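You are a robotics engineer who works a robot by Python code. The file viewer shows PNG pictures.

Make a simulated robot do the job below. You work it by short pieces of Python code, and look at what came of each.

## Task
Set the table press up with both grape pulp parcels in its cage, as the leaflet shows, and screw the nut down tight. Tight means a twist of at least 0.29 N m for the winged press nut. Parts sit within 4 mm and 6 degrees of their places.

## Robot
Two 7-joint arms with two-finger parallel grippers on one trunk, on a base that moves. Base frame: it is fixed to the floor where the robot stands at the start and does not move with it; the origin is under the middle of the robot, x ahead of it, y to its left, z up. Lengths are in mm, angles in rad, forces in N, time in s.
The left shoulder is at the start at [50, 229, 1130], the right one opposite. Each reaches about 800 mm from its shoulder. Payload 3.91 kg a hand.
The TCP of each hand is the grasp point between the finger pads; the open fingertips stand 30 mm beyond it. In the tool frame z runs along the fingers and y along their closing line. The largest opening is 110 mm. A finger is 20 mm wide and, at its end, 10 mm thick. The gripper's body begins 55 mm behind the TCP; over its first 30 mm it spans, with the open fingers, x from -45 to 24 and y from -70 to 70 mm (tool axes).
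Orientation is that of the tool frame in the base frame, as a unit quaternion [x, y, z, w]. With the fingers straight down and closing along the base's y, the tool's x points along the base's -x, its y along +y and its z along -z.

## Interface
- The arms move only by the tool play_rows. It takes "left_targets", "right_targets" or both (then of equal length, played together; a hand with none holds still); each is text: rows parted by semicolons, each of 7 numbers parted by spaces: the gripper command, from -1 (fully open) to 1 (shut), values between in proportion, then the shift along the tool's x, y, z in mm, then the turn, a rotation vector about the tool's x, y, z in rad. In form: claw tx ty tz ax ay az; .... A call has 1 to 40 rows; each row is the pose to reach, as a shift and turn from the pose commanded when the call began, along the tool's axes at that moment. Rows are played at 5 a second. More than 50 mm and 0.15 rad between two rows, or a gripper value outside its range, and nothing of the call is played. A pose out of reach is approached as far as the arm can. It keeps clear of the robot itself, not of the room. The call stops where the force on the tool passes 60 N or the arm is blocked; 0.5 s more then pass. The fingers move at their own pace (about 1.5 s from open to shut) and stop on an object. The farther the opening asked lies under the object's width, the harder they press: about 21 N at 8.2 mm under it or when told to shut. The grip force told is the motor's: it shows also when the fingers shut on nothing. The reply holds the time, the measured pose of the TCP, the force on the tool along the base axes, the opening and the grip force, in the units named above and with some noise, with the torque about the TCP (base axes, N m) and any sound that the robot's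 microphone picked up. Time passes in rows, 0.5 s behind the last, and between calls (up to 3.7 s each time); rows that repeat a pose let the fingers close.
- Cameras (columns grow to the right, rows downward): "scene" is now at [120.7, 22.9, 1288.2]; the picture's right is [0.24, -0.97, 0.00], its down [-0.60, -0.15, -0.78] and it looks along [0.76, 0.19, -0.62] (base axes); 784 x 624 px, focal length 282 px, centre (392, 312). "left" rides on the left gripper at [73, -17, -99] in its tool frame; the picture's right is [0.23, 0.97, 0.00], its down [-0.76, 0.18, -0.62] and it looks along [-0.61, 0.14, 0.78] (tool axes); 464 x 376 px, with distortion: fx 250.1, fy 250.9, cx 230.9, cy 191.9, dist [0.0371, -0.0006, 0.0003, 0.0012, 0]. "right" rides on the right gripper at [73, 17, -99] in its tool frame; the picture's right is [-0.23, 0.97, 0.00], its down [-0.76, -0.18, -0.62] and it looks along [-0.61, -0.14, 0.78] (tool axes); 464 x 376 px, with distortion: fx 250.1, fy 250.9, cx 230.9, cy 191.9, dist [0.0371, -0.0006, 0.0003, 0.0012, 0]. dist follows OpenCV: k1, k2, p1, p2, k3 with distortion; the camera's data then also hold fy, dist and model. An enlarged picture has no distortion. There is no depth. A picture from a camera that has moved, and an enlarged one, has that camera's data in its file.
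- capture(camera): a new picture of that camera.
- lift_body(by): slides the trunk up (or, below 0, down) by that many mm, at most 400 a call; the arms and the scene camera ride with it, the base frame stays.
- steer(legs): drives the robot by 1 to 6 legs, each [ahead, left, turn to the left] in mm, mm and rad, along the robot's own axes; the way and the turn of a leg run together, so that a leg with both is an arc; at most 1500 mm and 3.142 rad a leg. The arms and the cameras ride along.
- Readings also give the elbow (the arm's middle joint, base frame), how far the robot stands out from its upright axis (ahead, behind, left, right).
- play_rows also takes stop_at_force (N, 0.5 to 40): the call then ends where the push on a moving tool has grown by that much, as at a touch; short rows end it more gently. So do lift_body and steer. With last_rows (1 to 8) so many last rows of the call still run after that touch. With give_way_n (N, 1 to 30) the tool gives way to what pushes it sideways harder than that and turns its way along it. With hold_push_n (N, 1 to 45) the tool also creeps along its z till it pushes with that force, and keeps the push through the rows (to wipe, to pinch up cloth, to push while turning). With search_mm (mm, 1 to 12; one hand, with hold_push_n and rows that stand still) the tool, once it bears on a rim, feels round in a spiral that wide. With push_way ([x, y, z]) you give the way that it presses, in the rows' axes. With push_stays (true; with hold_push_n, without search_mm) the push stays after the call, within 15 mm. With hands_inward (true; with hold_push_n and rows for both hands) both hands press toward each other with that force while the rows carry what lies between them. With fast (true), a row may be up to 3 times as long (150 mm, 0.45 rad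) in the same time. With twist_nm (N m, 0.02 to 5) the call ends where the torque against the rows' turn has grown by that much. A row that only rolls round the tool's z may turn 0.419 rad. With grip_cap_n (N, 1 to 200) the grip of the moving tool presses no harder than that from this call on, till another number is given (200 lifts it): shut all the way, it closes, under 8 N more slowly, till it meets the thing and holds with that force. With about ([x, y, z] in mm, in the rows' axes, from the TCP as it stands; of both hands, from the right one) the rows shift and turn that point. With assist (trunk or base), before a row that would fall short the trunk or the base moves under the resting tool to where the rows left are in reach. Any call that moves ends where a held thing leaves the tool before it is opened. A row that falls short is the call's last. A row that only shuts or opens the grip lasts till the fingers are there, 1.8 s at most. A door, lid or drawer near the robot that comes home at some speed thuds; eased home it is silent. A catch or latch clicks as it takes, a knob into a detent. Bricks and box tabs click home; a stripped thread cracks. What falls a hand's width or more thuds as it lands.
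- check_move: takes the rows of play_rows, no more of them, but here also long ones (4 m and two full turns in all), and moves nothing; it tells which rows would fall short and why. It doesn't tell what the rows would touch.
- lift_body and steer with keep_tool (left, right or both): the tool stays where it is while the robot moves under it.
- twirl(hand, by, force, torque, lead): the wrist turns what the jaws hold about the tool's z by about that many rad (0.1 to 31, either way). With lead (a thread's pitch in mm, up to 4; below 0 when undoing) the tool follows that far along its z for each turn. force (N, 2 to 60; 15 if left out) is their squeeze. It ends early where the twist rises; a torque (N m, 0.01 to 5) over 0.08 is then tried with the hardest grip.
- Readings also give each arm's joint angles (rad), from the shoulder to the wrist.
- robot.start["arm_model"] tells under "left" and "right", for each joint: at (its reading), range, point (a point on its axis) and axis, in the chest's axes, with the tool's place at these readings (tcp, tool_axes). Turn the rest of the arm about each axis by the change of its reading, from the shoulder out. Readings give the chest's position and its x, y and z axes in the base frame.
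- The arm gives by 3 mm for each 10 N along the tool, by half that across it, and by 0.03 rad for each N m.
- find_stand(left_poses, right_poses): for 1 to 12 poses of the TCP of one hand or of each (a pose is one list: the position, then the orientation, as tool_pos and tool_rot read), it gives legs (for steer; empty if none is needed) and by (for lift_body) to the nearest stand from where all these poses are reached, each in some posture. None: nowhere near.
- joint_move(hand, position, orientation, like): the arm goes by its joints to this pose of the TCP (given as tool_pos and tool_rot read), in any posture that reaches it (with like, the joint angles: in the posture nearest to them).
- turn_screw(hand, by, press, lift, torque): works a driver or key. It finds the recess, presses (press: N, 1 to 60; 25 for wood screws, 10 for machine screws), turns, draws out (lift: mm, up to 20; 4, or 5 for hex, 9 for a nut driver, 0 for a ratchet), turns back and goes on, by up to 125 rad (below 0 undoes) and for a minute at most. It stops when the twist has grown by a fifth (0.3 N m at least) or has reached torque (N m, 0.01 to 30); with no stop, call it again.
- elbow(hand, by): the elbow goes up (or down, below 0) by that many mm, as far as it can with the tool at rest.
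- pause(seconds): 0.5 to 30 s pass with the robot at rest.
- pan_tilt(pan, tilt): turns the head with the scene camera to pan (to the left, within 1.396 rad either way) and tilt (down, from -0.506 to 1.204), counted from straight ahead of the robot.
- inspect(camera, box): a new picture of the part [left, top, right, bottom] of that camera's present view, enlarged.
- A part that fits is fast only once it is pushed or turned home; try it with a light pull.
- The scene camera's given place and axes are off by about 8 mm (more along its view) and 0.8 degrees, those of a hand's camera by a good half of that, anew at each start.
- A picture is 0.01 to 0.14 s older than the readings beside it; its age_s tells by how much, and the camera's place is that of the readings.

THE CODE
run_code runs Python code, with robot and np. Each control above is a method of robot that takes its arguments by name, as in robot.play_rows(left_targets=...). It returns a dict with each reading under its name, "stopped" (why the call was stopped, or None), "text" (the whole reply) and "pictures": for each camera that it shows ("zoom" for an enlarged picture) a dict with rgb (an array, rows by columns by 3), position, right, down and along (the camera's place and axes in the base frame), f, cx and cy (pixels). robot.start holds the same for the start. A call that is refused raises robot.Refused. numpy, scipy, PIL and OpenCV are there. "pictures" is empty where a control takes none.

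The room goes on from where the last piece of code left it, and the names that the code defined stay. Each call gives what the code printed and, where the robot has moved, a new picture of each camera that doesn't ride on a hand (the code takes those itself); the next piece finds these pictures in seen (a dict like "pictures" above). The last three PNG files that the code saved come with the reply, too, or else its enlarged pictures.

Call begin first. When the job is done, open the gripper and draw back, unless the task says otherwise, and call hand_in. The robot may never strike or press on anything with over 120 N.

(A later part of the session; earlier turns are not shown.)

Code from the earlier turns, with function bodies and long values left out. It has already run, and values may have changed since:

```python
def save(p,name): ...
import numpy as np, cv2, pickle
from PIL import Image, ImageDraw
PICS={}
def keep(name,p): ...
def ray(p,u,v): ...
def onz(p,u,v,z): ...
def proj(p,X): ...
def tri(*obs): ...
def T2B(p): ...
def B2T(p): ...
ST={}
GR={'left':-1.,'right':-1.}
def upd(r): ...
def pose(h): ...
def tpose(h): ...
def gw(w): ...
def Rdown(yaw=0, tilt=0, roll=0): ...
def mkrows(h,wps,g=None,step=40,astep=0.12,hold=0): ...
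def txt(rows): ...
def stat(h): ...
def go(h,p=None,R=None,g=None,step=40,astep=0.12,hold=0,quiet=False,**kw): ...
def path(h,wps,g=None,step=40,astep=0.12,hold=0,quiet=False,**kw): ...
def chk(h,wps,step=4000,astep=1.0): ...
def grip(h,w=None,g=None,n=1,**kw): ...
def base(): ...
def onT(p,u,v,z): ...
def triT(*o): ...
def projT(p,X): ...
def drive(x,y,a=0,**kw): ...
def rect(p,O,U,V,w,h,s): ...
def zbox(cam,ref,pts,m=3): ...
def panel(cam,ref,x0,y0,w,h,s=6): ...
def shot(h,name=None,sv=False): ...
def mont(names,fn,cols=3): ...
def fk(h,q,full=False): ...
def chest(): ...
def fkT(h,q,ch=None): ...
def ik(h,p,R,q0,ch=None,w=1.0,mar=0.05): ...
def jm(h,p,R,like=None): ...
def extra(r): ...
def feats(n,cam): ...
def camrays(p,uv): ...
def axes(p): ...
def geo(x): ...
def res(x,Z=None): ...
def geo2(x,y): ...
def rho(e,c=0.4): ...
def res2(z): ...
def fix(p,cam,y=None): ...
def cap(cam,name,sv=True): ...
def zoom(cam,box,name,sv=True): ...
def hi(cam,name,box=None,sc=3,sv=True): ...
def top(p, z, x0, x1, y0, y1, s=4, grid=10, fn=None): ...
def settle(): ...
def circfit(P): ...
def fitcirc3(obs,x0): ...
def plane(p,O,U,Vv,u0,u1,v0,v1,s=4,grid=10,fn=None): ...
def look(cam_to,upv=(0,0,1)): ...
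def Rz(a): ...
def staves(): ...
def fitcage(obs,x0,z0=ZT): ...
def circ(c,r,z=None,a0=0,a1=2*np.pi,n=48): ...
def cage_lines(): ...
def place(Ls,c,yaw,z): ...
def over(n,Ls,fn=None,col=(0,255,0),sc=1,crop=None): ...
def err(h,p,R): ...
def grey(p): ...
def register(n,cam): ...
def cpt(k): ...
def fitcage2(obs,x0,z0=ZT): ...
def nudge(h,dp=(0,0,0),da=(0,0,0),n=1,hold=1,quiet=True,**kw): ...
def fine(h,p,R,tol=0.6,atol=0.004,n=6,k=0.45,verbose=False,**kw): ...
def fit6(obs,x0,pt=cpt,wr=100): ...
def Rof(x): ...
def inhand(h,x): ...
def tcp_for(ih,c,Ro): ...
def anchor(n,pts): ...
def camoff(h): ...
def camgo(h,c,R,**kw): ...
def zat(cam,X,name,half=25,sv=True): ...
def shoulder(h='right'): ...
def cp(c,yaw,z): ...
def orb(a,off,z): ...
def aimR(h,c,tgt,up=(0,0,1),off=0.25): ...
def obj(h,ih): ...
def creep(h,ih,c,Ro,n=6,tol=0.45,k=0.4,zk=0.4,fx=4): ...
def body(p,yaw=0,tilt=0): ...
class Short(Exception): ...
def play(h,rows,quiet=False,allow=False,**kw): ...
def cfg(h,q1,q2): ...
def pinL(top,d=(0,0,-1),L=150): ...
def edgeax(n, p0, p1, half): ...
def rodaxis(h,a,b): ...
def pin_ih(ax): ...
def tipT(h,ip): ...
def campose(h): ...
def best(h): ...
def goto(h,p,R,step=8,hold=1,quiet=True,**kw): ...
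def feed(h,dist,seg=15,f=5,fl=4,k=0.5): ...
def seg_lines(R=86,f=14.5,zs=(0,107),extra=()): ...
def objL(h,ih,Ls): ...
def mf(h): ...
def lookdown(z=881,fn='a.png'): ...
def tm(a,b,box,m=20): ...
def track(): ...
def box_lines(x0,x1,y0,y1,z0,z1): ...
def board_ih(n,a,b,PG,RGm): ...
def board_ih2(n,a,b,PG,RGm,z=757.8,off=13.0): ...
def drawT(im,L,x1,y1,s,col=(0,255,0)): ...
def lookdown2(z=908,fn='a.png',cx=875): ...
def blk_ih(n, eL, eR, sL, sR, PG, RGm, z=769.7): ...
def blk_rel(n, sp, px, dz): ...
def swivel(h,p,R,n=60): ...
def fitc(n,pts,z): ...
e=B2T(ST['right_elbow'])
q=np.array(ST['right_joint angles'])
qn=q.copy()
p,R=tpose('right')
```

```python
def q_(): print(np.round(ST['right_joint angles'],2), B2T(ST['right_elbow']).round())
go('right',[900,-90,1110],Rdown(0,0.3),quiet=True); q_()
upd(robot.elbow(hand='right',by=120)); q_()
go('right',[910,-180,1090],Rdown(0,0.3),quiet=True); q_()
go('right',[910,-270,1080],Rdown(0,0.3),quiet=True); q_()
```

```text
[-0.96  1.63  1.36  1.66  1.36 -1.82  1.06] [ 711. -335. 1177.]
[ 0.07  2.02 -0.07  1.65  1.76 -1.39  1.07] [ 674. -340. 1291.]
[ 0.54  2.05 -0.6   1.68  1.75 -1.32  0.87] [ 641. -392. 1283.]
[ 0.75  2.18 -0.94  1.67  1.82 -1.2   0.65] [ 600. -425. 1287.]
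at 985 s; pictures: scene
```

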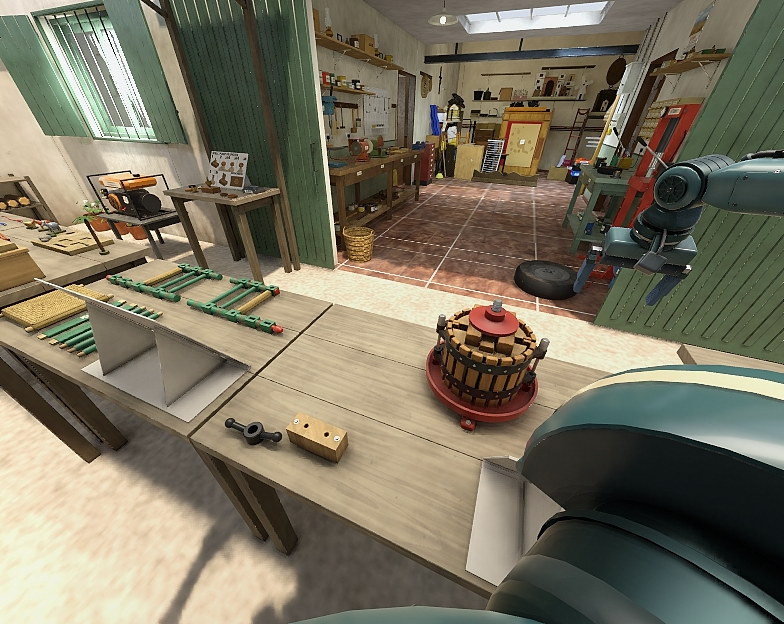

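```python
upd(robot.elbow(hand='right',by=-120)); q_()
go('right',[910,-170,1095],Rdown(0,0.25),quiet=True); q_()
go('right',[880,-50,1110],Rdown(0.2,0.2),quiet=True); q_()
if ST['right_joint angles'][1]<1.5 and ST['right_joint angles'][0]>0.8:
    p,R=body([470,-150,1140],0.8); go('right',p,R); q_()
```

```text
[ 1.55  1.97 -1.25  1.67  1.42 -1.64  0.67] [ 626. -441. 1170.]
[ 1.5   1.71 -1.14  1.64  1.4  -1.78  0.88] [ 682. -384. 1170.]
[ 1.52  1.42 -1.07  1.61  1.4  -1.91  0.92] [ 727. -306. 1167.]
right t 992.0 p [ 598.9  201.4 1138.2] z [ 0.001 -0.001 -1.   ] yaw 1.798 w 109.9 gf 0.1 F [ 0.5 -0.1  0.1] M [ 0.01 -0.    0.01] stop: None
[ 1.9   0.6  -1.5   1.56  1.85 -1.83  0.21] [ 702.  -70. 1246.]
at 992 s; pictures: scene
```

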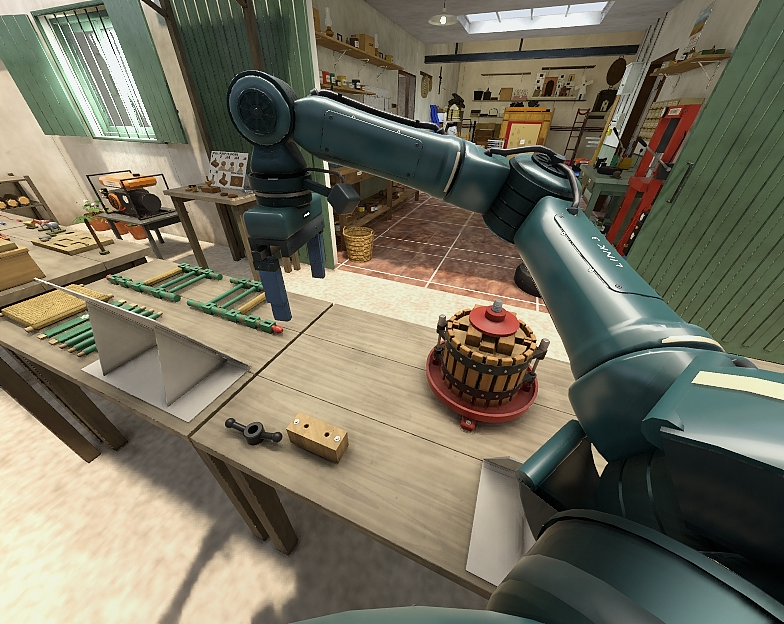

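```python
drive(190,95,0.998,stop_at_force=10)
drive(190,95,0.0,stop_at_force=10)
upd(robot.pan_tilt(pan=0.1,tilt=0.75)); stat('left'); stat('right')
```

```text
base T [ 214.9 -113.5] hd 0.998 chest z 1158.8 out [530.0, 295.0, 574.0, 450.0] travel [-379.0, 124.0] elb [-129.  300. 1225.] [ 702.  -70. 1246.]
stop: None
base T [191.   91.9] hd 0.993 chest z 1160.6 out [531.0, 295.0, 573.0, 451.0] travel [-380.0, 123.0] elb [-148.  507. 1222.] [ 678.  132. 1247.]
base T [191.   91.9] hd 0.993 chest z 1160.6 out [531.0, 295.0, 573.0, 451.0] travel [-380.0, 123.0] elb [-148.  507. 1222.] [ 678.  132. 1247.]
stop: None
base T [191.8  96.9] hd 0.015 chest z 1160.3 out [530.0, 295.0, 573.0, 451.0] travel [-380.0, 123.0] elb [ 343.  610. 1224.] [ 497. -287. 1246.]
left t 1006.7 p [ 550.2  430.3 1161.9] z [-0.004 -0.002 -1.   ] yaw 0.412 w 109.9 gf 0.0 F [ 0.2  0.1 -1.2] M [0.02 0.01 0.02] stop: None
right t 1006.7 p [ 663.1  -49.4 1139. ] z [ 0.001  0.003 -1.   ] yaw 0.810 w 109.9 gf 0.0 F [ 0.1  0.3 -0.4] M [ 0.    0.01 -0.02] stop: None
at 1007 s; pictures: scene
```

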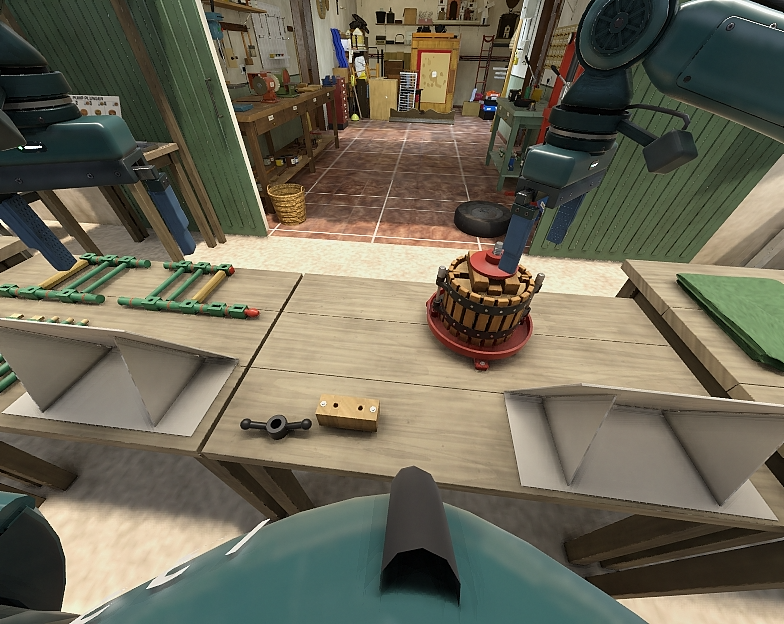

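```python
def chest_at(x,y,a,z): return np.array([x,y,z]),Rz(a)
RN=Rdown(np.pi/2,0)
for st in [(192,97,0.015),(300,100,0),(300,150,0),(250,160,0),(260,140,0.25)]:
    ch=chest_at(*st,1160)
    q,e1,e2=ik('right',np.array([535,353,775.]),RN,np.array(ST['right_joint angles']),ch,w=1)
    q2,f1,f2=ik('right',np.array([891,-72,1015.]),RN,np.array(ST['right_joint angles']),ch,w=1)
    print(st,q.round(2),round(e1,1),fkT('right',q,ch)[2][3].round(),'|',q2.round(2),round(f1,1))
hi('scene','N0',(225,385,395,450),sc=6)
```

```text
(192, 97, 0.015) [ 0.98 -0.35 -1.57  1.08  0.98 -1.41 -0.1 ] 43.7 [ 480.   -2. 1002.] | [ 1.64 -0.01 -1.59  0.13  1.6  -1.58 -1.41] 27.5
(300, 100, 0) [ 0.76 -0.35 -1.57  1.33  0.76 -1.57  0.08] 40.1 [545.  -3. 954.] | [ 1.68  0.42 -1.61  1.07  1.65 -1.62 -0.92] 0.0
(300, 150, 0) [ 0.76 -0.35 -1.57  1.34  0.77 -1.64  0.08] 4.4 [546.  47. 954.] | [ 1.68  0.52 -1.62  1.09  1.65 -1.62 -1.  ] 0.0
(250, 160, 0) [ 1.04 -0.35 -1.74  1.23  1.09 -1.44  0.09] 0.0 [ 543.   56. 1013.] | [ 1.67  0.31 -1.64  0.63  1.65 -1.62 -1.26] 0.0
(260, 140, 0.25) [ 1.24 -0.21 -1.89  1.38  1.29 -1.27  0.36] 0.0 [ 618.   79. 1058.] | [ 1.69  0.84 -1.63  1.19  1.64 -1.63 -0.97] 0.0
at 1007 s; pictures: N0.png
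```

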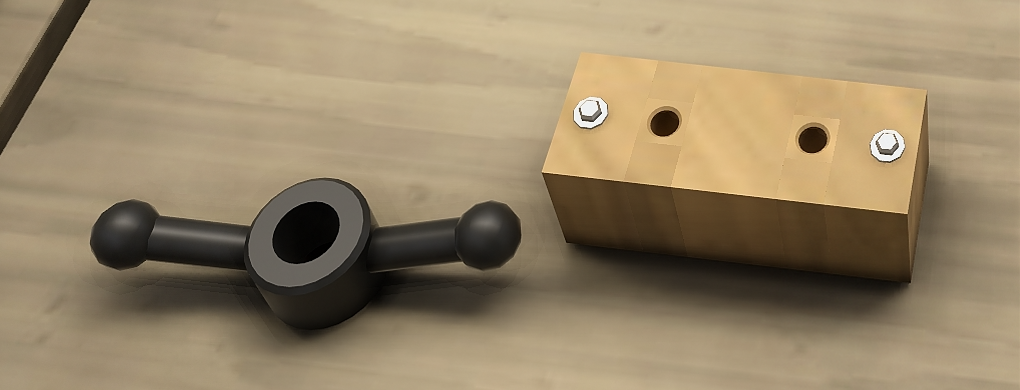

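```python
for st in [(235,140,0.35),(225,140,0.45)]:
    ch=chest_at(*st,1160)
    q,e1,e2=ik('right',np.array([535,353,775.]),RN,np.array(ST['right_joint angles']),ch,w=1)
    q2,f1,f2=ik('right',np.array([891,-72,1015.]),RN,np.array(ST['right_joint angles']),ch,w=1)
    print(st,q.round(2),round(e1,1),fkT('right',q,ch)[2][3].round(),'|',q2.round(2),round(f1,1))
x,y,a=base()
drive(x,y,0.4,stop_at_force=10)
drive(228,140,0.4,stop_at_force=10)
upd(robot.pan_tilt(pan=-0.35,tilt=0.7)); stat('left'); stat('right')
```

```text
(235, 140, 0.35) [ 1.26 -0.07 -1.87  1.43  1.29 -1.27  0.37] 0.0 [ 620.   81. 1060.] | [ 1.7   0.94 -1.64  1.16  1.63 -1.63 -1.01] 0.0
(225, 140, 0.45) [ 1.26  0.05 -1.85  1.51  1.27 -1.27  0.42] 0.0 [ 634.   85. 1060.] | [ 1.72  1.1  -1.65  1.21  1.62 -1.64 -1.  ] 0.0
base T [191.8  96.9] hd 0.015 chest z 1160.3 out [530.0, 295.0, 574.0, 451.0] travel [-380.0, 123.0] elb [ 343.  610. 1224.] [ 497. -287. 1246.]
base T [191.8  96.9] hd 0.015 chest z 1160.3 out [530.0, 295.0, 574.0, 451.0] travel [-380.0, 123.0] elb [ 343.  610. 1224.] [ 497. -287. 1246.]
stop: None
base T [191.4  90.9] hd 0.400 chest z 1160.3 out [530.0, 295.0, 574.0, 451.0] travel [-380.0, 123.0] elb [ 139.  630. 1227.] [ 620. -143. 1246.]
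base T [191.4  90.9] hd 0.400 chest z 1160.3 out [530.0, 295.0, 574.0, 451.0] travel [-380.0, 123.0] elb [ 139.  630. 1227.] [ 620. -143. 1246.]
stop: None
base T [227.3 141.5] hd 0.402 chest z 1159.0 out [530.0, 295.0, 573.0, 451.0] travel [-380.0, 123.0] elb [ 176.  676. 1227.] [ 656.  -94. 1247.]
left t 1013.6 p [ 434.4  591.7 1160.7] z [ 0.001 -0.002 -1.   ] yaw 0.797 w 109.9 gf 0.0 F [ 0.5 -0.4 -0.3] M [-0.01  0.01  0.03] stop: None
right t 1013.6 p [ 720.5  189.2 1139. ] z [ 0.001  0.003 -1.   ] yaw 1.196 w 109.9 gf 0.0 F [-0.1 -0.1  0.1] M [-0.01 -0.04  0.01] stop: None
at 1014 s; pictures: scene
```

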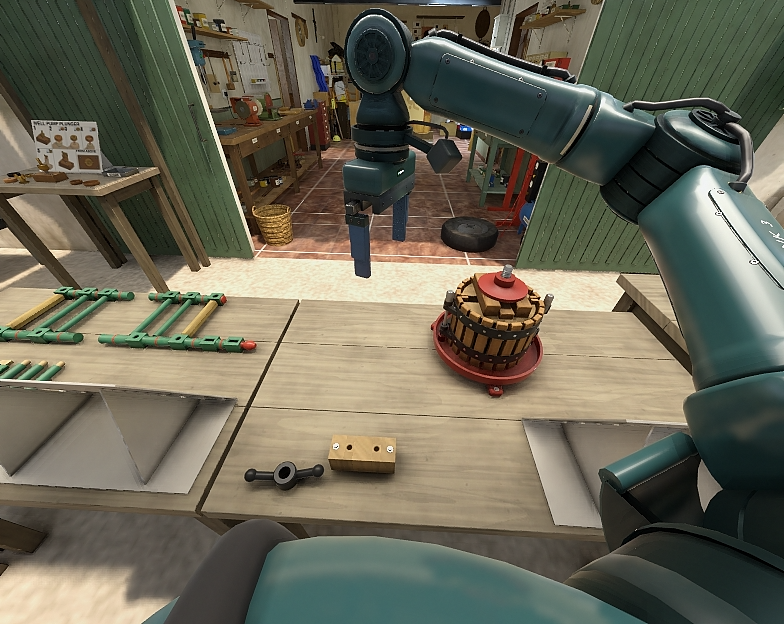

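```python
go('right',[891,-72,1080],RN,g=gw(62),quiet=True); q_()
goto('right',[891.2,-72.2,1040],RN,step=10,hold=3,stop_at_force=4); q_()
hi('right','Sp1',(140,40,340,230),sc=4); print(best('right'))
hi('scene','S2',(450,190,560,320),sc=6)
```

```text
[ 1.78  0.97 -1.55  1.09  1.58 -1.8  -1.05] [ 629. -198. 1202.]
  goto right [ 892.   -72.8 1041.7] err [-0.8  0.6 -1.7] [-0.005  0.001  0.001] F [-0.2  0.2 -0.3]
[ 1.7   1.   -1.54  1.13  1.58 -1.72 -1.04] [ 624. -205. 1187.]
(array([ 892.049,  -72.81 , 1041.686]), array([[-0.001, -1.   ,  0.001],
       [-1.   ,  0.001,  0.005],
       [-0.005, -0.001, -1.   ]]))
at 1018 s; pictures: scene, Sp1.png, S2.png
```

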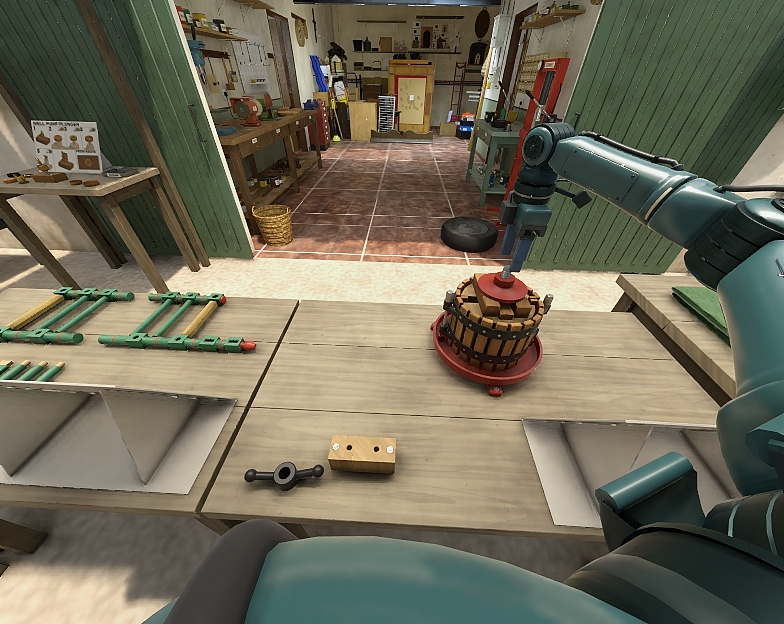

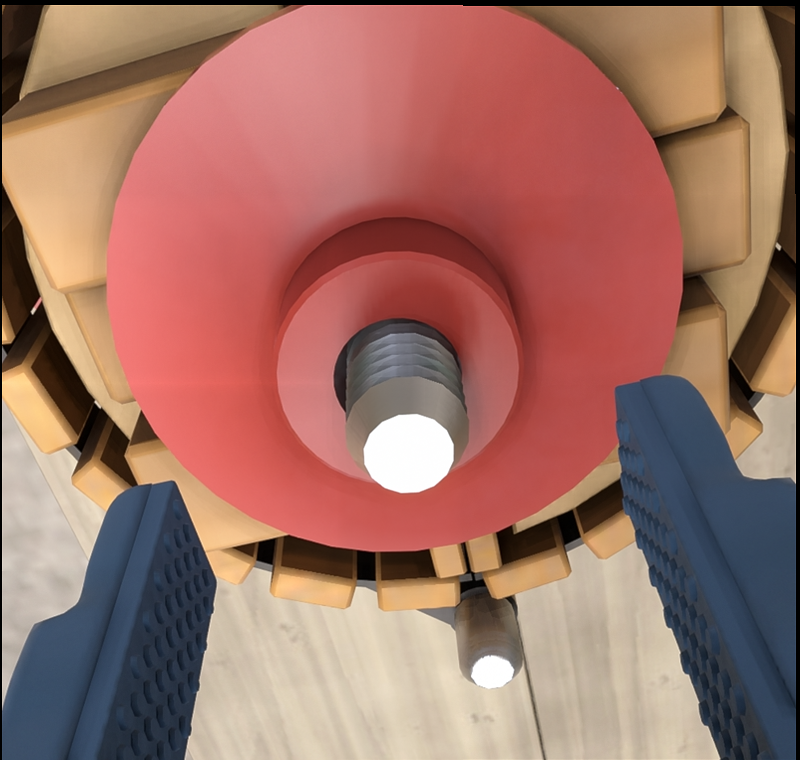

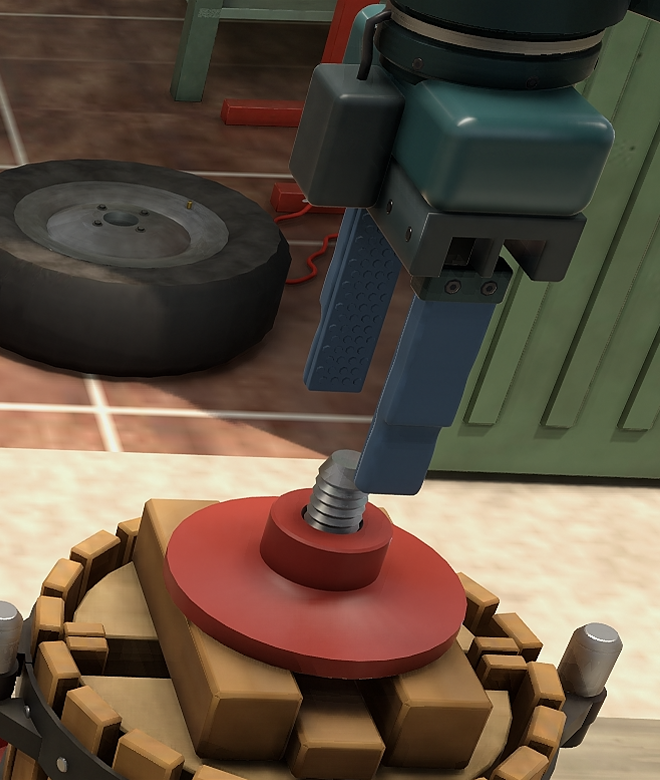

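```python
def roll(h,a,dz=0,n=None,hold=1,**kw):
    n=n or int(np.ceil(abs(a)/0.35))
    rows=[[GR[h],0,0,dz*(i+1)/n,0,0,a*(i+1)/n] for i in range(n)]
    return play(h,rows+[rows[-1]]*hold,True,**kw)
def tip(n):
    g=PICS[n]['rgb'].astype(float).min(2); m=(g>235).astype(np.uint8); m[:330]=0; m[560:]=0; m[:,:300]=0; m[:,520:]=0
    k,l,st,ce=cv2.connectedComponentsWithStats(m); i=1+np.argmax(st[1:,4]); return ce[i],st[i,4]
print(onT('Sp1',408.5,453,1001).round(2))
roll('right',np.pi/2,hold=3); hi('right','Sp2',(140,40,340,230),sc=4,sv=False); print(best('right')); q_()
roll('right',np.pi/2,hold=3); hi('right','Sp3',(140,40,340,230),sc=4,sv=False); print(best('right')); q_()
Image.fromarray(np.hstack([PICS[n]['rgb'][250:600,250:550] for n in('Sp1','Sp2','Sp3')])).resize((1800,700),Image.BICUBIC).save('a.png')
```

```text
[ 890.26  -72.5  1001.  ]
(array([ 890.98 ,  -72.285, 1040.431]), array([[-1.   , -0.002,  0.005],
       [-0.002,  1.   ,  0.007],
       [-0.005,  0.007, -1.   ]]))
[ 1.72  1.01 -1.57  1.14  1.59 -1.71  0.54] [ 622. -208. 1188.]
(array([ 891.26 ,  -71.839, 1040.666]), array([[-0.002,  1.   ,  0.002],
       [ 1.   ,  0.002,  0.001],
       [ 0.001,  0.002, -1.   ]]))
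[ 1.73  1.   -1.58  1.14  1.6  -1.71  2.11] [ 625. -207. 1190.]
at 1021 s; pictures: scene, a.png
```

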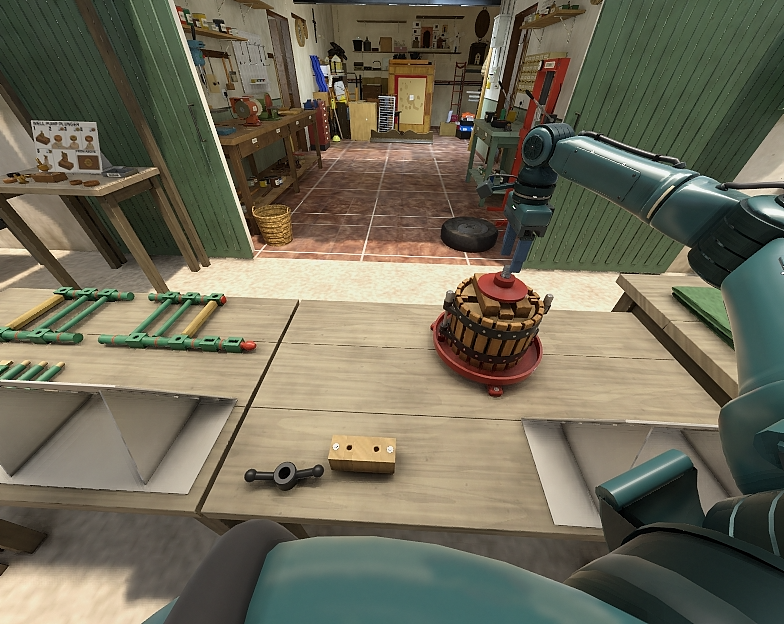

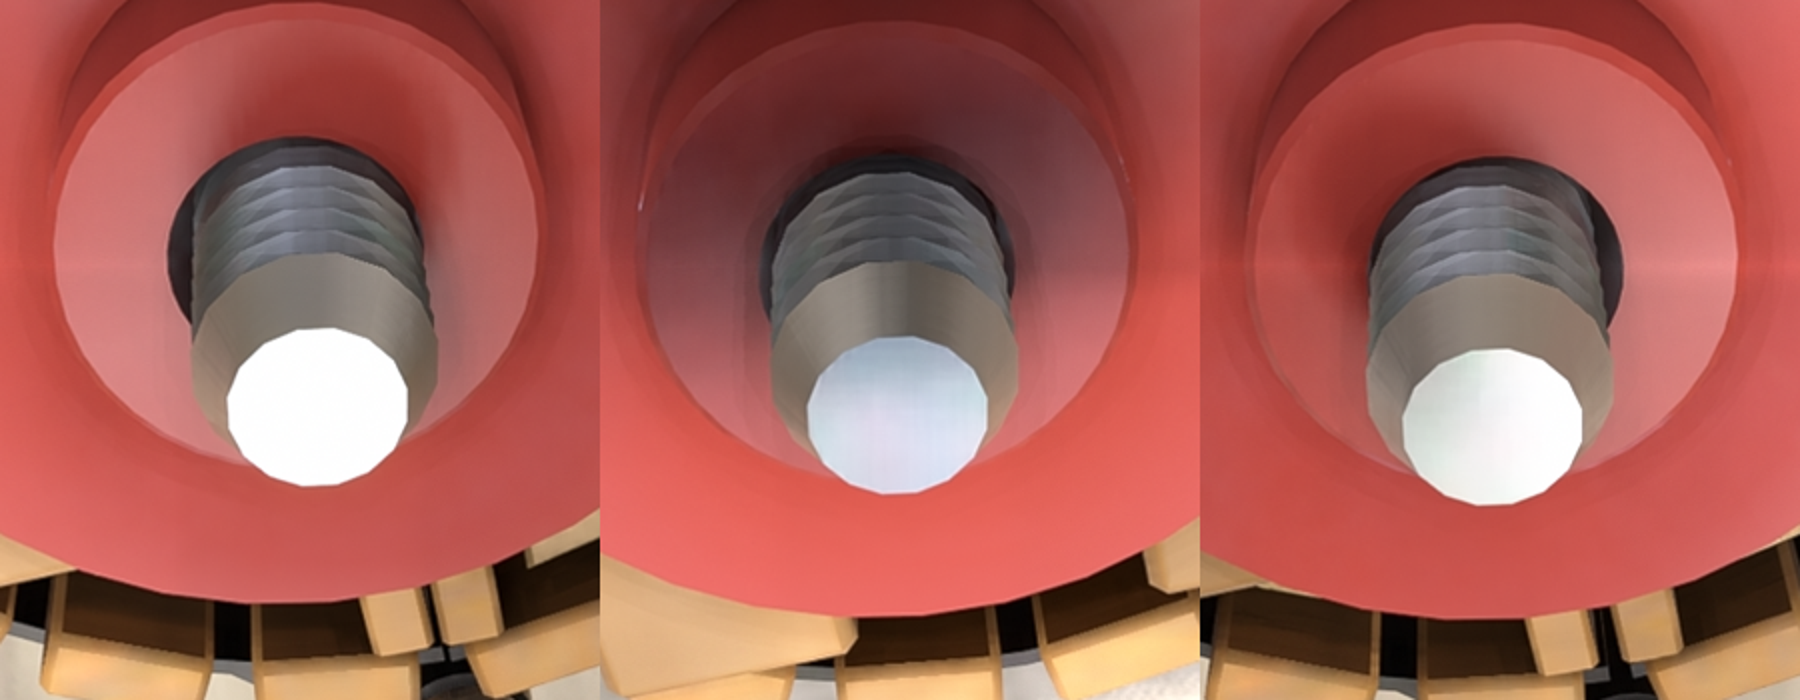

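```python
Ss=[onT('Sp1',409,453.5,1001),onT('Sp2',399,457.5,1001),onT('Sp3',396,463.5,1001)]; print(np.round(Ss,2),np.mean(Ss,0))
print(triT(('Sp1',409,453.5),('Sp3',396,463.5)))
roll('right',-np.pi,hold=0)
go('right',[860,-20,1085],RN,quiet=True)
chk('right',[([700,220,1020],RN),([560,345,920],RN),([535,353,775],RN)])
path('right',[([700,220,1020],RN),([560,330,900],RN)],hold=2); q_()
hi('right','Na',(80,0,400,230),sc=3)
```

```text
[[ 890.2   -72.4  1001.  ]
 [ 891.34  -70.94 1001.  ]
 [ 891.62  -72.86 1001.  ]] [ 891.053  -72.067 1001.   ]
(array([ 890.91 ,  -72.631, 1001.202]), [0.7, 0.7])
every row is in reach
right t 1027.8 p [559.4 329.3 903.8] z [ 0.003  0.003 -1.   ] yaw 1.568 w 62.0 gf 0.0 F [ 0.3 -0.5  0.6] M [ 0.02  0.02 -0.01] stop: None
[ 1.5   0.15 -1.71  1.71  1.48 -1.43  0.4 ] [ 656.   51. 1135.]
at 1028 s; pictures: scene, Na.png
```

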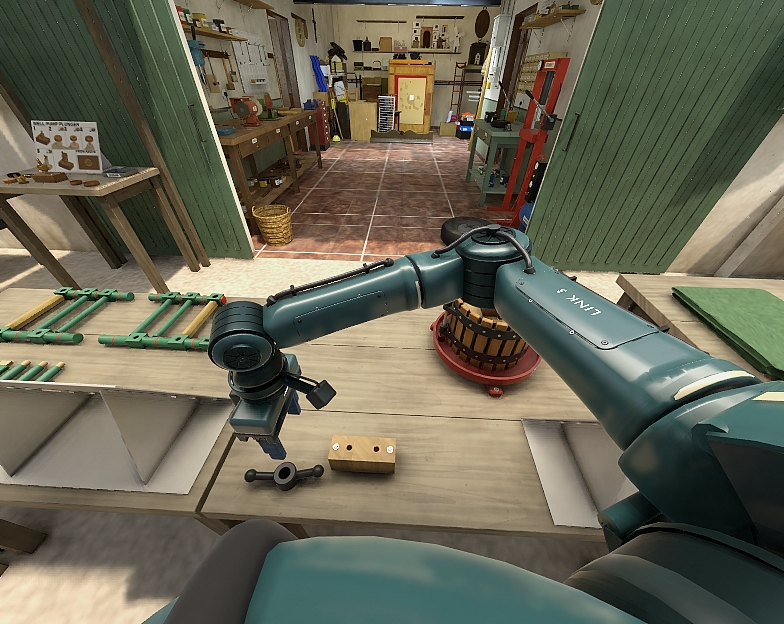

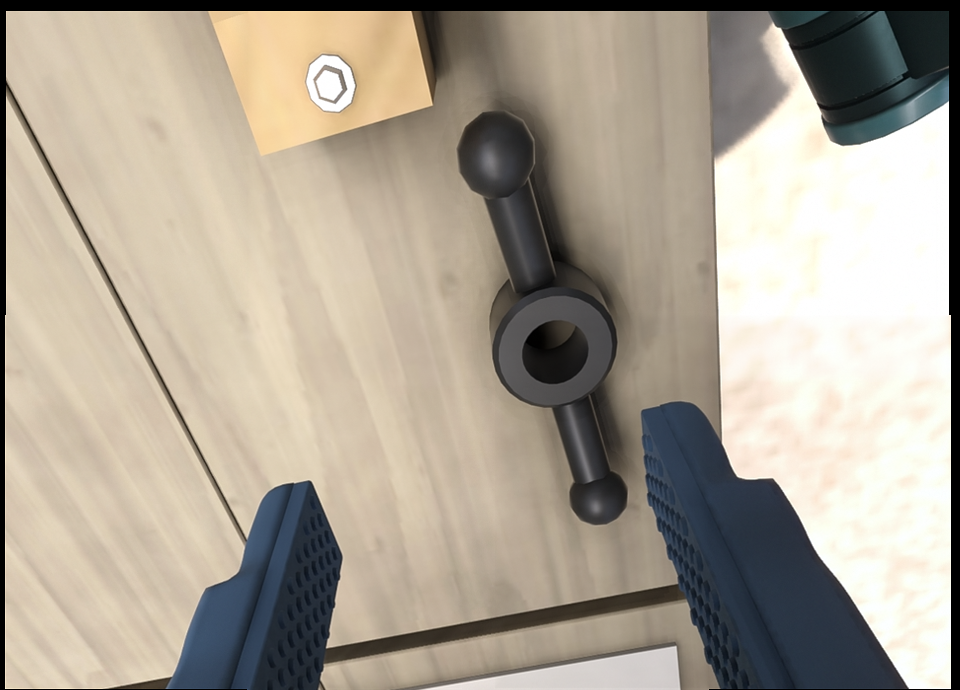

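```python
print('hub',triT(('Na',555,352),('N0',304,232)))
b1=triT(('Na',496,154),('N0',489,235)); b2=triT(('Na',598,497),('N0',124,234)); print(b1,b2)
d=b2[0]-b1[0]; yawN=np.arctan2(d[1],d[0]); print(yawN,np.linalg.norm(d),(b1[0]+b2[0])/2)
RN2=Rdown(yawN,0); m=(b1[0]+b2[0])/2
go('right',[m[0],m[1],830],RN2,step=20,hold=2,stop_at_force=5); q_()
hi('right','Nb',(100,0,380,230),sc=4)
```

```text
hub (array([536.415, 352.711, 766.626]), [0.4, 0.4])
(array([543.764, 293.305, 764.252]), [0.7, 0.7]) (array([529.211, 411.654, 765.495]), [0.8, 0.8])
1.6931474982594592 119.24685530819583 [536.488 352.48  764.873]
right t 1031.5 p [536.2 353.5 828.4] z [-0.006 -0.003 -1.   ] yaw 1.699 w 62.0 gf 0.0 F [0.1 0.2 0. ] M [ 0.02  0.01 -0.02] stop: None
[ 1.36  0.03 -1.8   1.56  1.36 -1.34  0.29] [ 638.   80. 1093.]
at 1032 s; pictures: scene, Nb.png
```

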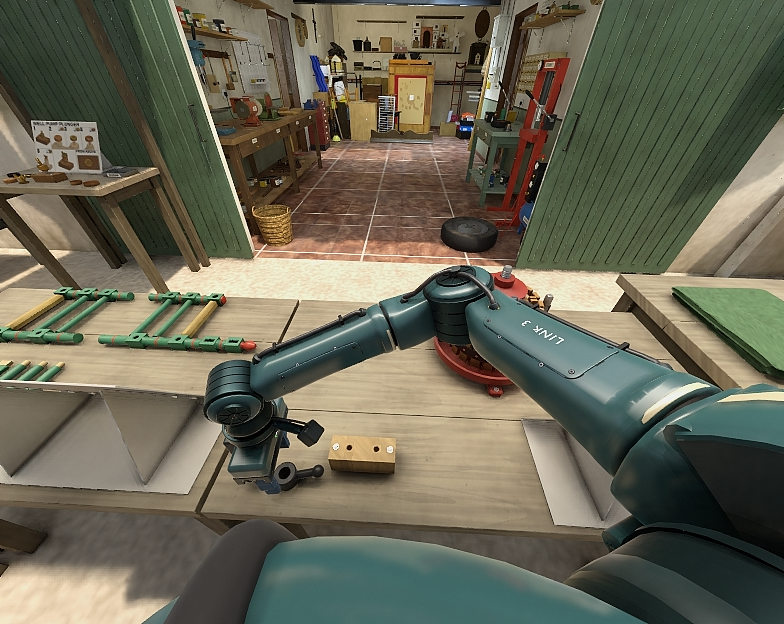

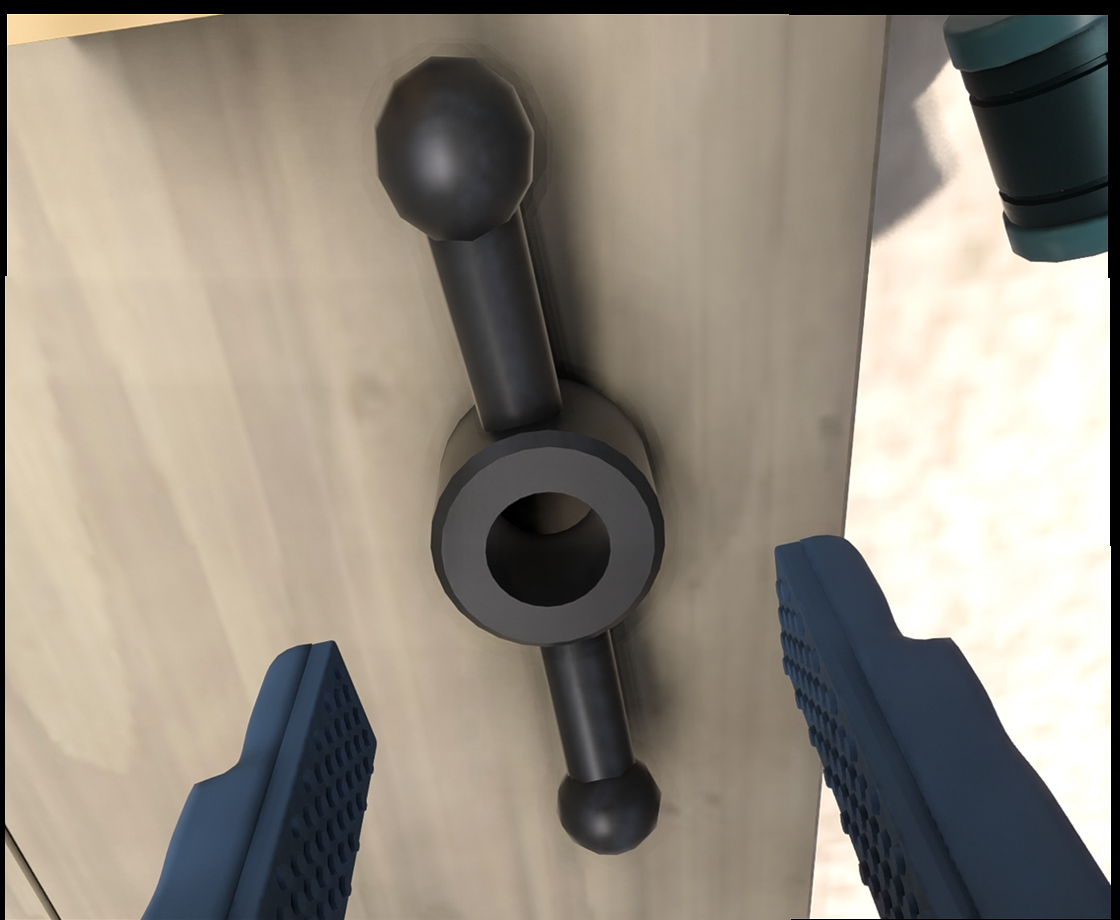

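```python
print('hub',triT(('Na',555,352),('Nb',548,549)), triT(('Nb',548,549),('N0',304,232)))
hole=[(486,550),(610,548),(549,492),(547,606)]
for z in (761.5,763.5,765.5,767.5):
    print(z,fitc('Nb',hole,z),fitc('Nb',[(431,540),(664,535),(548,431),(545,645)],z-1.5), fitc('Na',[(522,353),(588,351),(555,320),(555,384)],z))
print('bottom of bore',fitc('Nb',[(503,511),(520,528),(548,534),(575,527),(591,509)],739.5))
print(triT(('Na',496,154),('Nb',455,148)),triT(('Na',598,497),('Nb',609,804)))
```

```text
hub (array([535.65 , 360.228, 750.854]), [0.2, 0.2]) (array([535.091, 350.933, 769.731]), [0.1, 0.1])
761.5 (array([535.3, 355.6]), np.float64(11.0), np.float64(0.01)) (array([535.4, 355.2]), np.float64(20.6), np.float64(0.05)) (array([536.3, 355.7]), np.float64(10.9), np.float64(0.07))
763.5 (array([535.3, 354.6]), np.float64(10.8), np.float64(0.01)) (array([535.3, 354.3]), np.float64(20.4), np.float64(0.05)) (array([536.3, 354.9]), np.float64(10.8), np.float64(0.07))
765.5 (array([535.2, 353.6]), np.float64(10.7), np.float64(0.01)) (array([535.3, 353.3]), np.float64(20.1), np.float64(0.05)) (array([536.4, 354. ]), np.float64(10.7), np.float64(0.07))
767.5 (array([535.2, 352.6]), np.float64(10.6), np.float64(0.01)) (array([535.2, 352.3]), np.float64(19.9), np.float64(0.05)) (array([536.5, 353.1]), np.float64(10.6), np.float64(0.07))
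bottom of bore (array([534.8, 353.2]), np.float64(9.8), np.float64(0.15))
(array([543.026, 293.85 , 761.607]), [0.7, 0.7]) (array([528.385, 416.215, 760.62 ]), [0.7, 0.7])
at 1032 s; pictures: none, as the robot has not moved
```

```python
goto('right',[535.3,353.5,795],RN2,step=8,hold=2,stop_at_force=4)
goto('right',[535.3,353.5,777],RN2,step=5,hold=3,stop_at_force=3)
hi('right','Nc',(120,40,360,260),sc=4); print(best('right'))
```

```text
goto right [536.3 353.7 796. ] err [-1.  -0.2 -1. ] [0.003 0.003 0.004] F [ 0.3  0.3 -0.2]
  goto right [534.9 354.9 775.6] err [ 0.4 -1.4  1.4] [ 0.    -0.004 -0.005] F [ 0.7 -0.   0.2]
(array([534.87 , 354.925, 775.577]), array([[ 0.127, -0.992, -0.004],
       [-0.992, -0.127, -0.   ],
       [-0.   ,  0.004, -1.   ]]))
at 1035 s; pictures: scene, Nc.png
```

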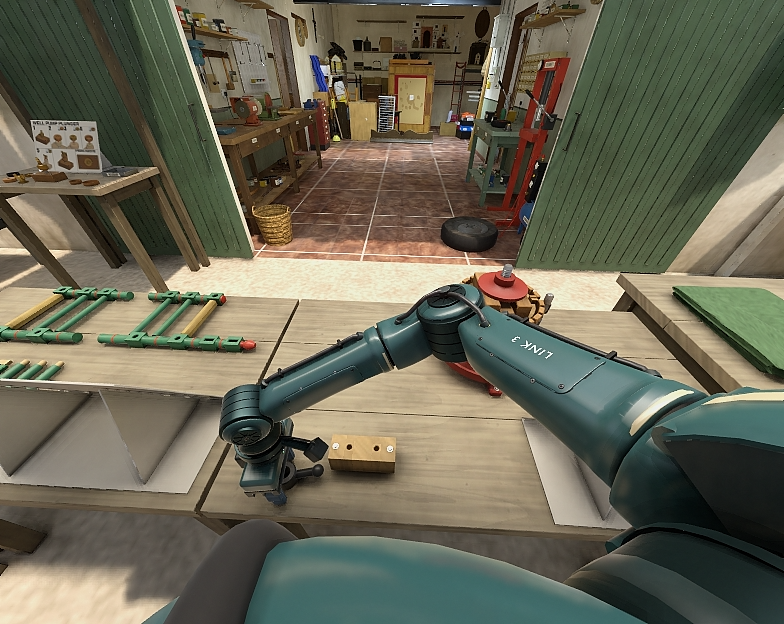

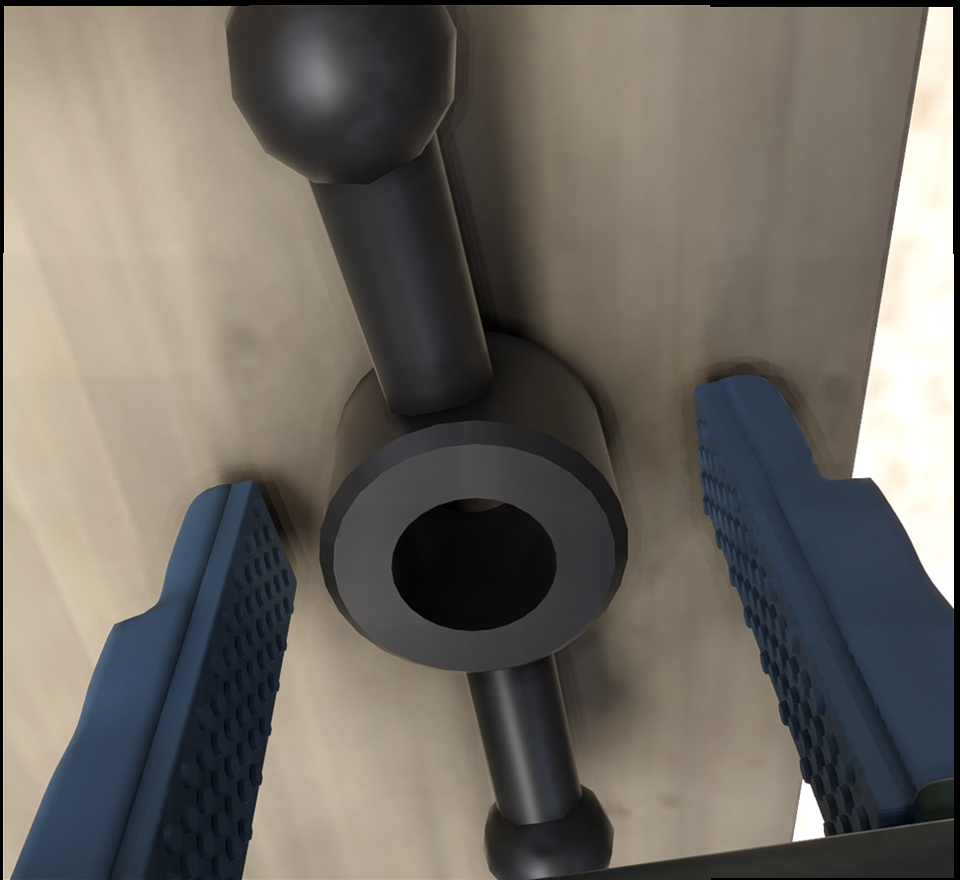

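```python
def toolframe(n,R):
    c=B2T(PICS[n]['position']); return c-R@camoff('right')
def Rtool(n):
    p=PICS[n]; A=np.array([B2T(p['right']),B2T(p['down']),B2T(p['along'])]).T; return A@ACAM.T
p,R=best('right'); pc=PICS['Nc']; ACAM=R.T@np.array([B2T(pc['right']),B2T(pc['down']),B2T(pc['along'])]).T; print(ACAM.round(3))
def intool(n,uv,depth):
    p=PICS[n]; d=ACAM@np.array([(uv[0]-p['cx'])/p['f'],(uv[1]-p['cy'])/p['f'],1]); o=camoff('right'); return o+d*(depth-o[2])/d[2]
print('axis by Sp',[intool(n,uv,40).round(2) for n,uv in [('Sp1',(409,453.5)),('Sp3',(396,463.5))]])
def fit_tool(n,pts,depth):
    P=np.array([intool(n,uv,depth)[:2] for uv in pts]); A=np.c_[2*P,np.ones(len(P))]; s=np.linalg.lstsq(A,(P**2).sum(1),rcond=None)[0]
    return s[:2].round(2),round(np.sqrt(s[2]+s[0]**2+s[1]**2),2)
for dep in (8,10,12): print(dep,fit_tool('Nc',[(392,565),(556,562),(475,498),(474,630)],dep),fit_tool('Nc',[(320,555),(628,545),(475,421),(470,672)],dep+2))
print(triT(('Nc',474,566),('Nb',548,550)))
```

```text
[[-0.233 -0.756 -0.612]
 [ 0.973 -0.181 -0.147]
 [ 0.    -0.629  0.777]]
axis by Sp [array([-0.69,  1.46, 40.  ]), array([-1.97, -0.88, 40.  ])]
8 (array([ 1.79, -1.15]), np.float64(10.59)) (array([ 1.73, -1.16]), np.float64(20.08))
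10 (array([ 0.33, -1.42]), np.float64(10.79)) (array([ 0.29, -1.43]), np.float64(20.46))
12 (array([-1.14, -1.7 ]), np.float64(10.99)) (array([-1.15, -1.69]), np.float64(20.84))
(array([535.603, 353.053, 766.045]), [0.4, 0.4])
at 1035 s; pictures: none, as the robot has not moved
```

```python
p,R=best('right'); nudge('right',R@[1.5,-1.5,0]+np.array([0,0,1.0]),[0,0.002,0],hold=3)
hi('right','Nc',(120,40,360,260),sc=4,sv=False)
grip('right',45,n=2); grip('right',g=1,n=2); nudge('right',hold=3); print(mf('right'))
PG,RGm=best('right'); print(PG.round(1),RGm[:,2].round(4))
hi('right','Nd',(120,40,360,260),sc=4,sv=False)
nudge('right',[0,0,40],n=5,hold=3); print(mf('right'),ST['right_grip_width'])
hi('right','Ne',(120,40,360,260),sc=4,sv=False)
Image.fromarray(np.hstack([PICS['Nd']['rgb'],PICS['Ne']['rgb']])).save('a.png')
```

```text
right t 1036.7 p [538.5 353.1 777.1] z [-0.001 -0.001 -1.   ] yaw 1.699 w 45.0 gf 0.0 F [-0.6  0.3 -0.2] M [-0.03 -0.01  0.  ] stop: None
right t 1037.5 p [538.2 353.  777.1] z [-0.003  0.    -1.   ] yaw 1.699 w 37.8 gf 21.0 F [-0.4  0.9  0.7] M [-0.    0.03  0.01] stop: None
[-1.2 -0.3  0. ]
[536.9 352.8 777.4] [-0.004  0.001 -1.   ]
[-0.2  0.  -3. ] 37.8
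at 1040 s; pictures: scene, a.png
```

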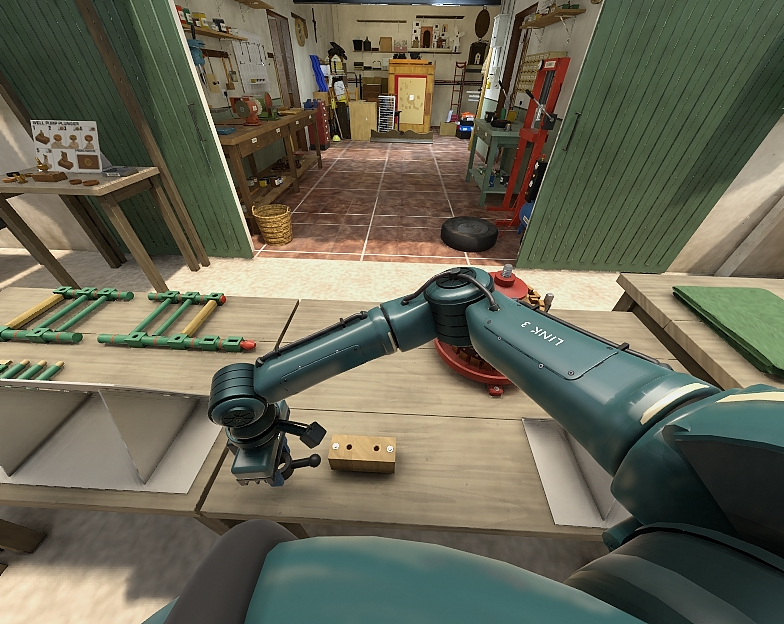

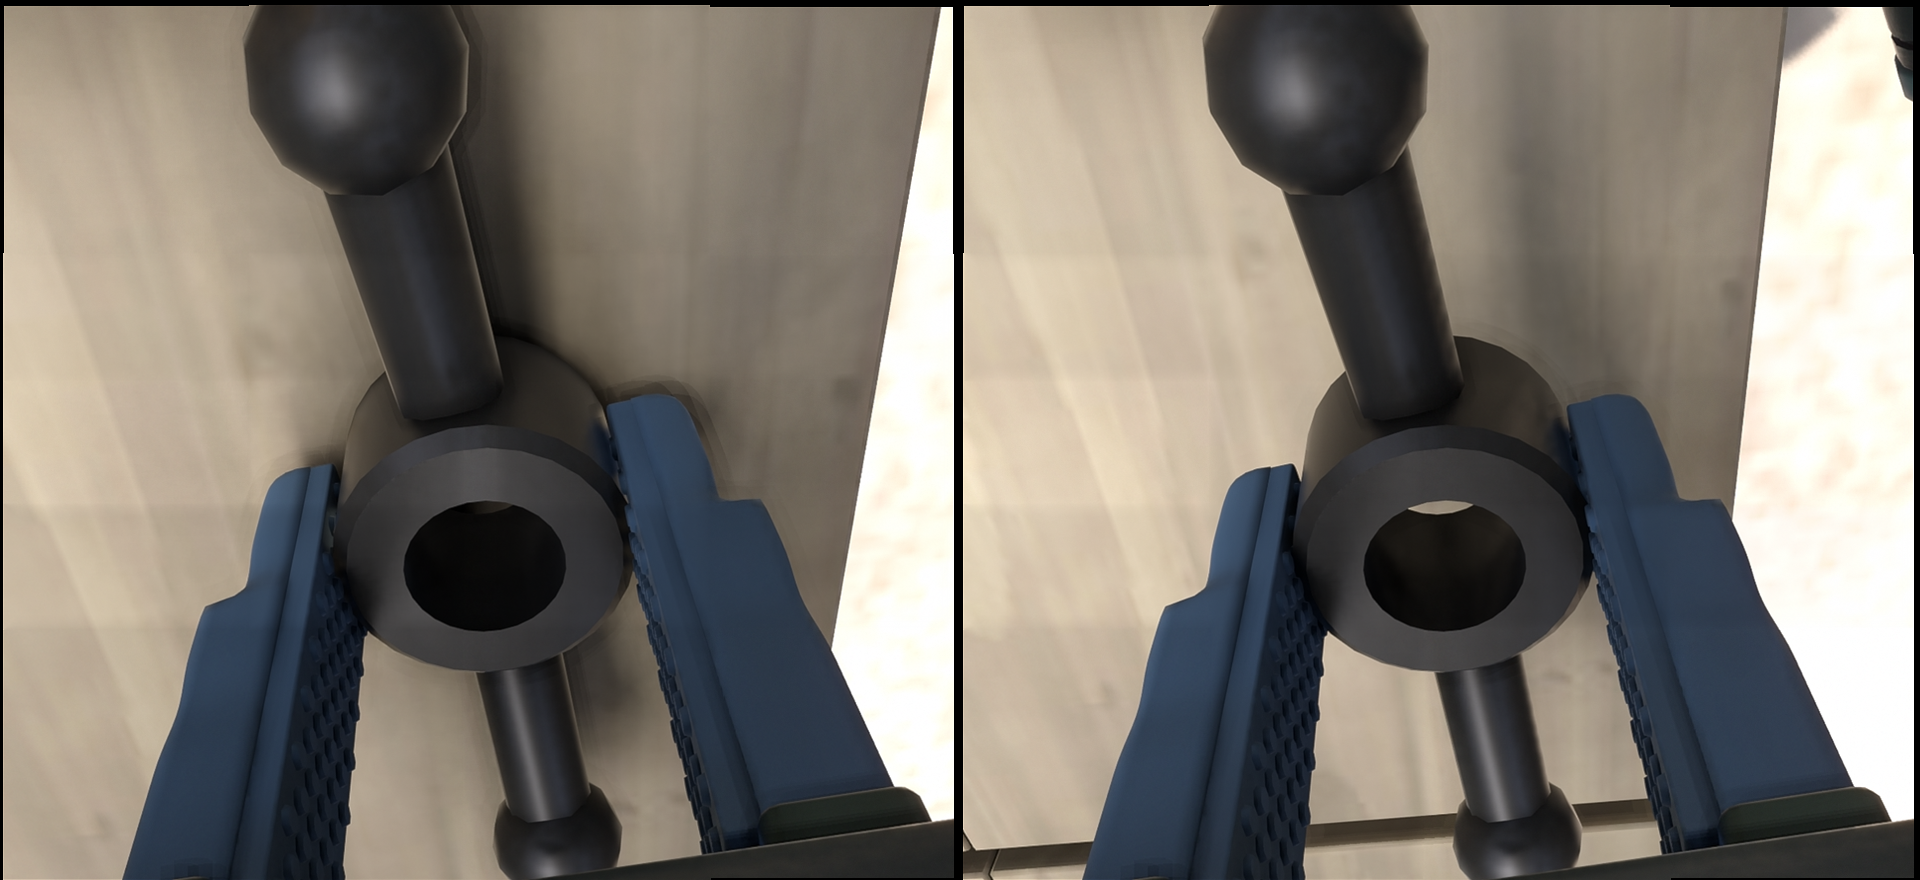

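```python
for dep in (10,11.5,13): print(dep,fit_tool('Ne',[(404,568),(566,564),(486,501),(484,631)],dep))
SP=np.array([891.05,-72.1])
RV=Rdown(2.3,0)
path('right',[([560,335,920],RN2),([700,200,1060],RN2)],step=30,quiet=True); q_()
go('right',[SP[0],SP[1],1075],RV,step=30,hold=1); q_()
RV=Rdown(3.0,0)
go('right',[SP[0],SP[1],1060],RV,step=30,hold=2); q_()
goto('right',[SP[0],SP[1],1046],RV,step=4,hold=3,stop_at_force=3); print(mf('right'))
hi('right','Nf',(120,40,360,260),sc=4)
hi('scene','S2',(455,200,565,320),sc=6)
```

```text
10 (array([-0.31, -0.08]), np.float64(10.67))
11.5 (array([-1.42, -0.27]), np.float64(10.82))
13 (array([-2.53, -0.46]), np.float64(10.97))
[ 1.74  0.61 -1.51  1.73  1.74 -1.7  -0.16] [ 666.  -94. 1205.]
right t 1045.9 p [ 892.9  -72.7 1077.7] z [ 0.001  0.002 -1.   ] yaw 2.297 w 37.8 gf 20.4 F [ 0.6 -0.3 -2.8] M [-0.01  0.02 -0.02] stop: None
[ 1.76  0.98 -1.52  1.09  1.57 -1.8  -1.78] [ 629. -199. 1199.]
right t 1047.6 p [ 890.6  -73.1 1058.2] z [ 0.     0.002 -1.   ] yaw 3.005 w 37.8 gf 20.6 F [ 0.3 -0.5 -3.3] M [-0.01 -0.02  0.  ] stop: None
[ 1.7   1.   -1.49  1.13  1.55 -1.78 -2.47] [ 626. -204. 1186.]
  goto right [ 892.4  -73.3 1046.8] err [-1.4  1.2 -0.8] [0.004 0.001 0.   ] F [-0.5 -0.4 -3.1]
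[ 0.   0.1 -3.4]
at 1049 s; pictures: scene, Nf.png, S2.png
```

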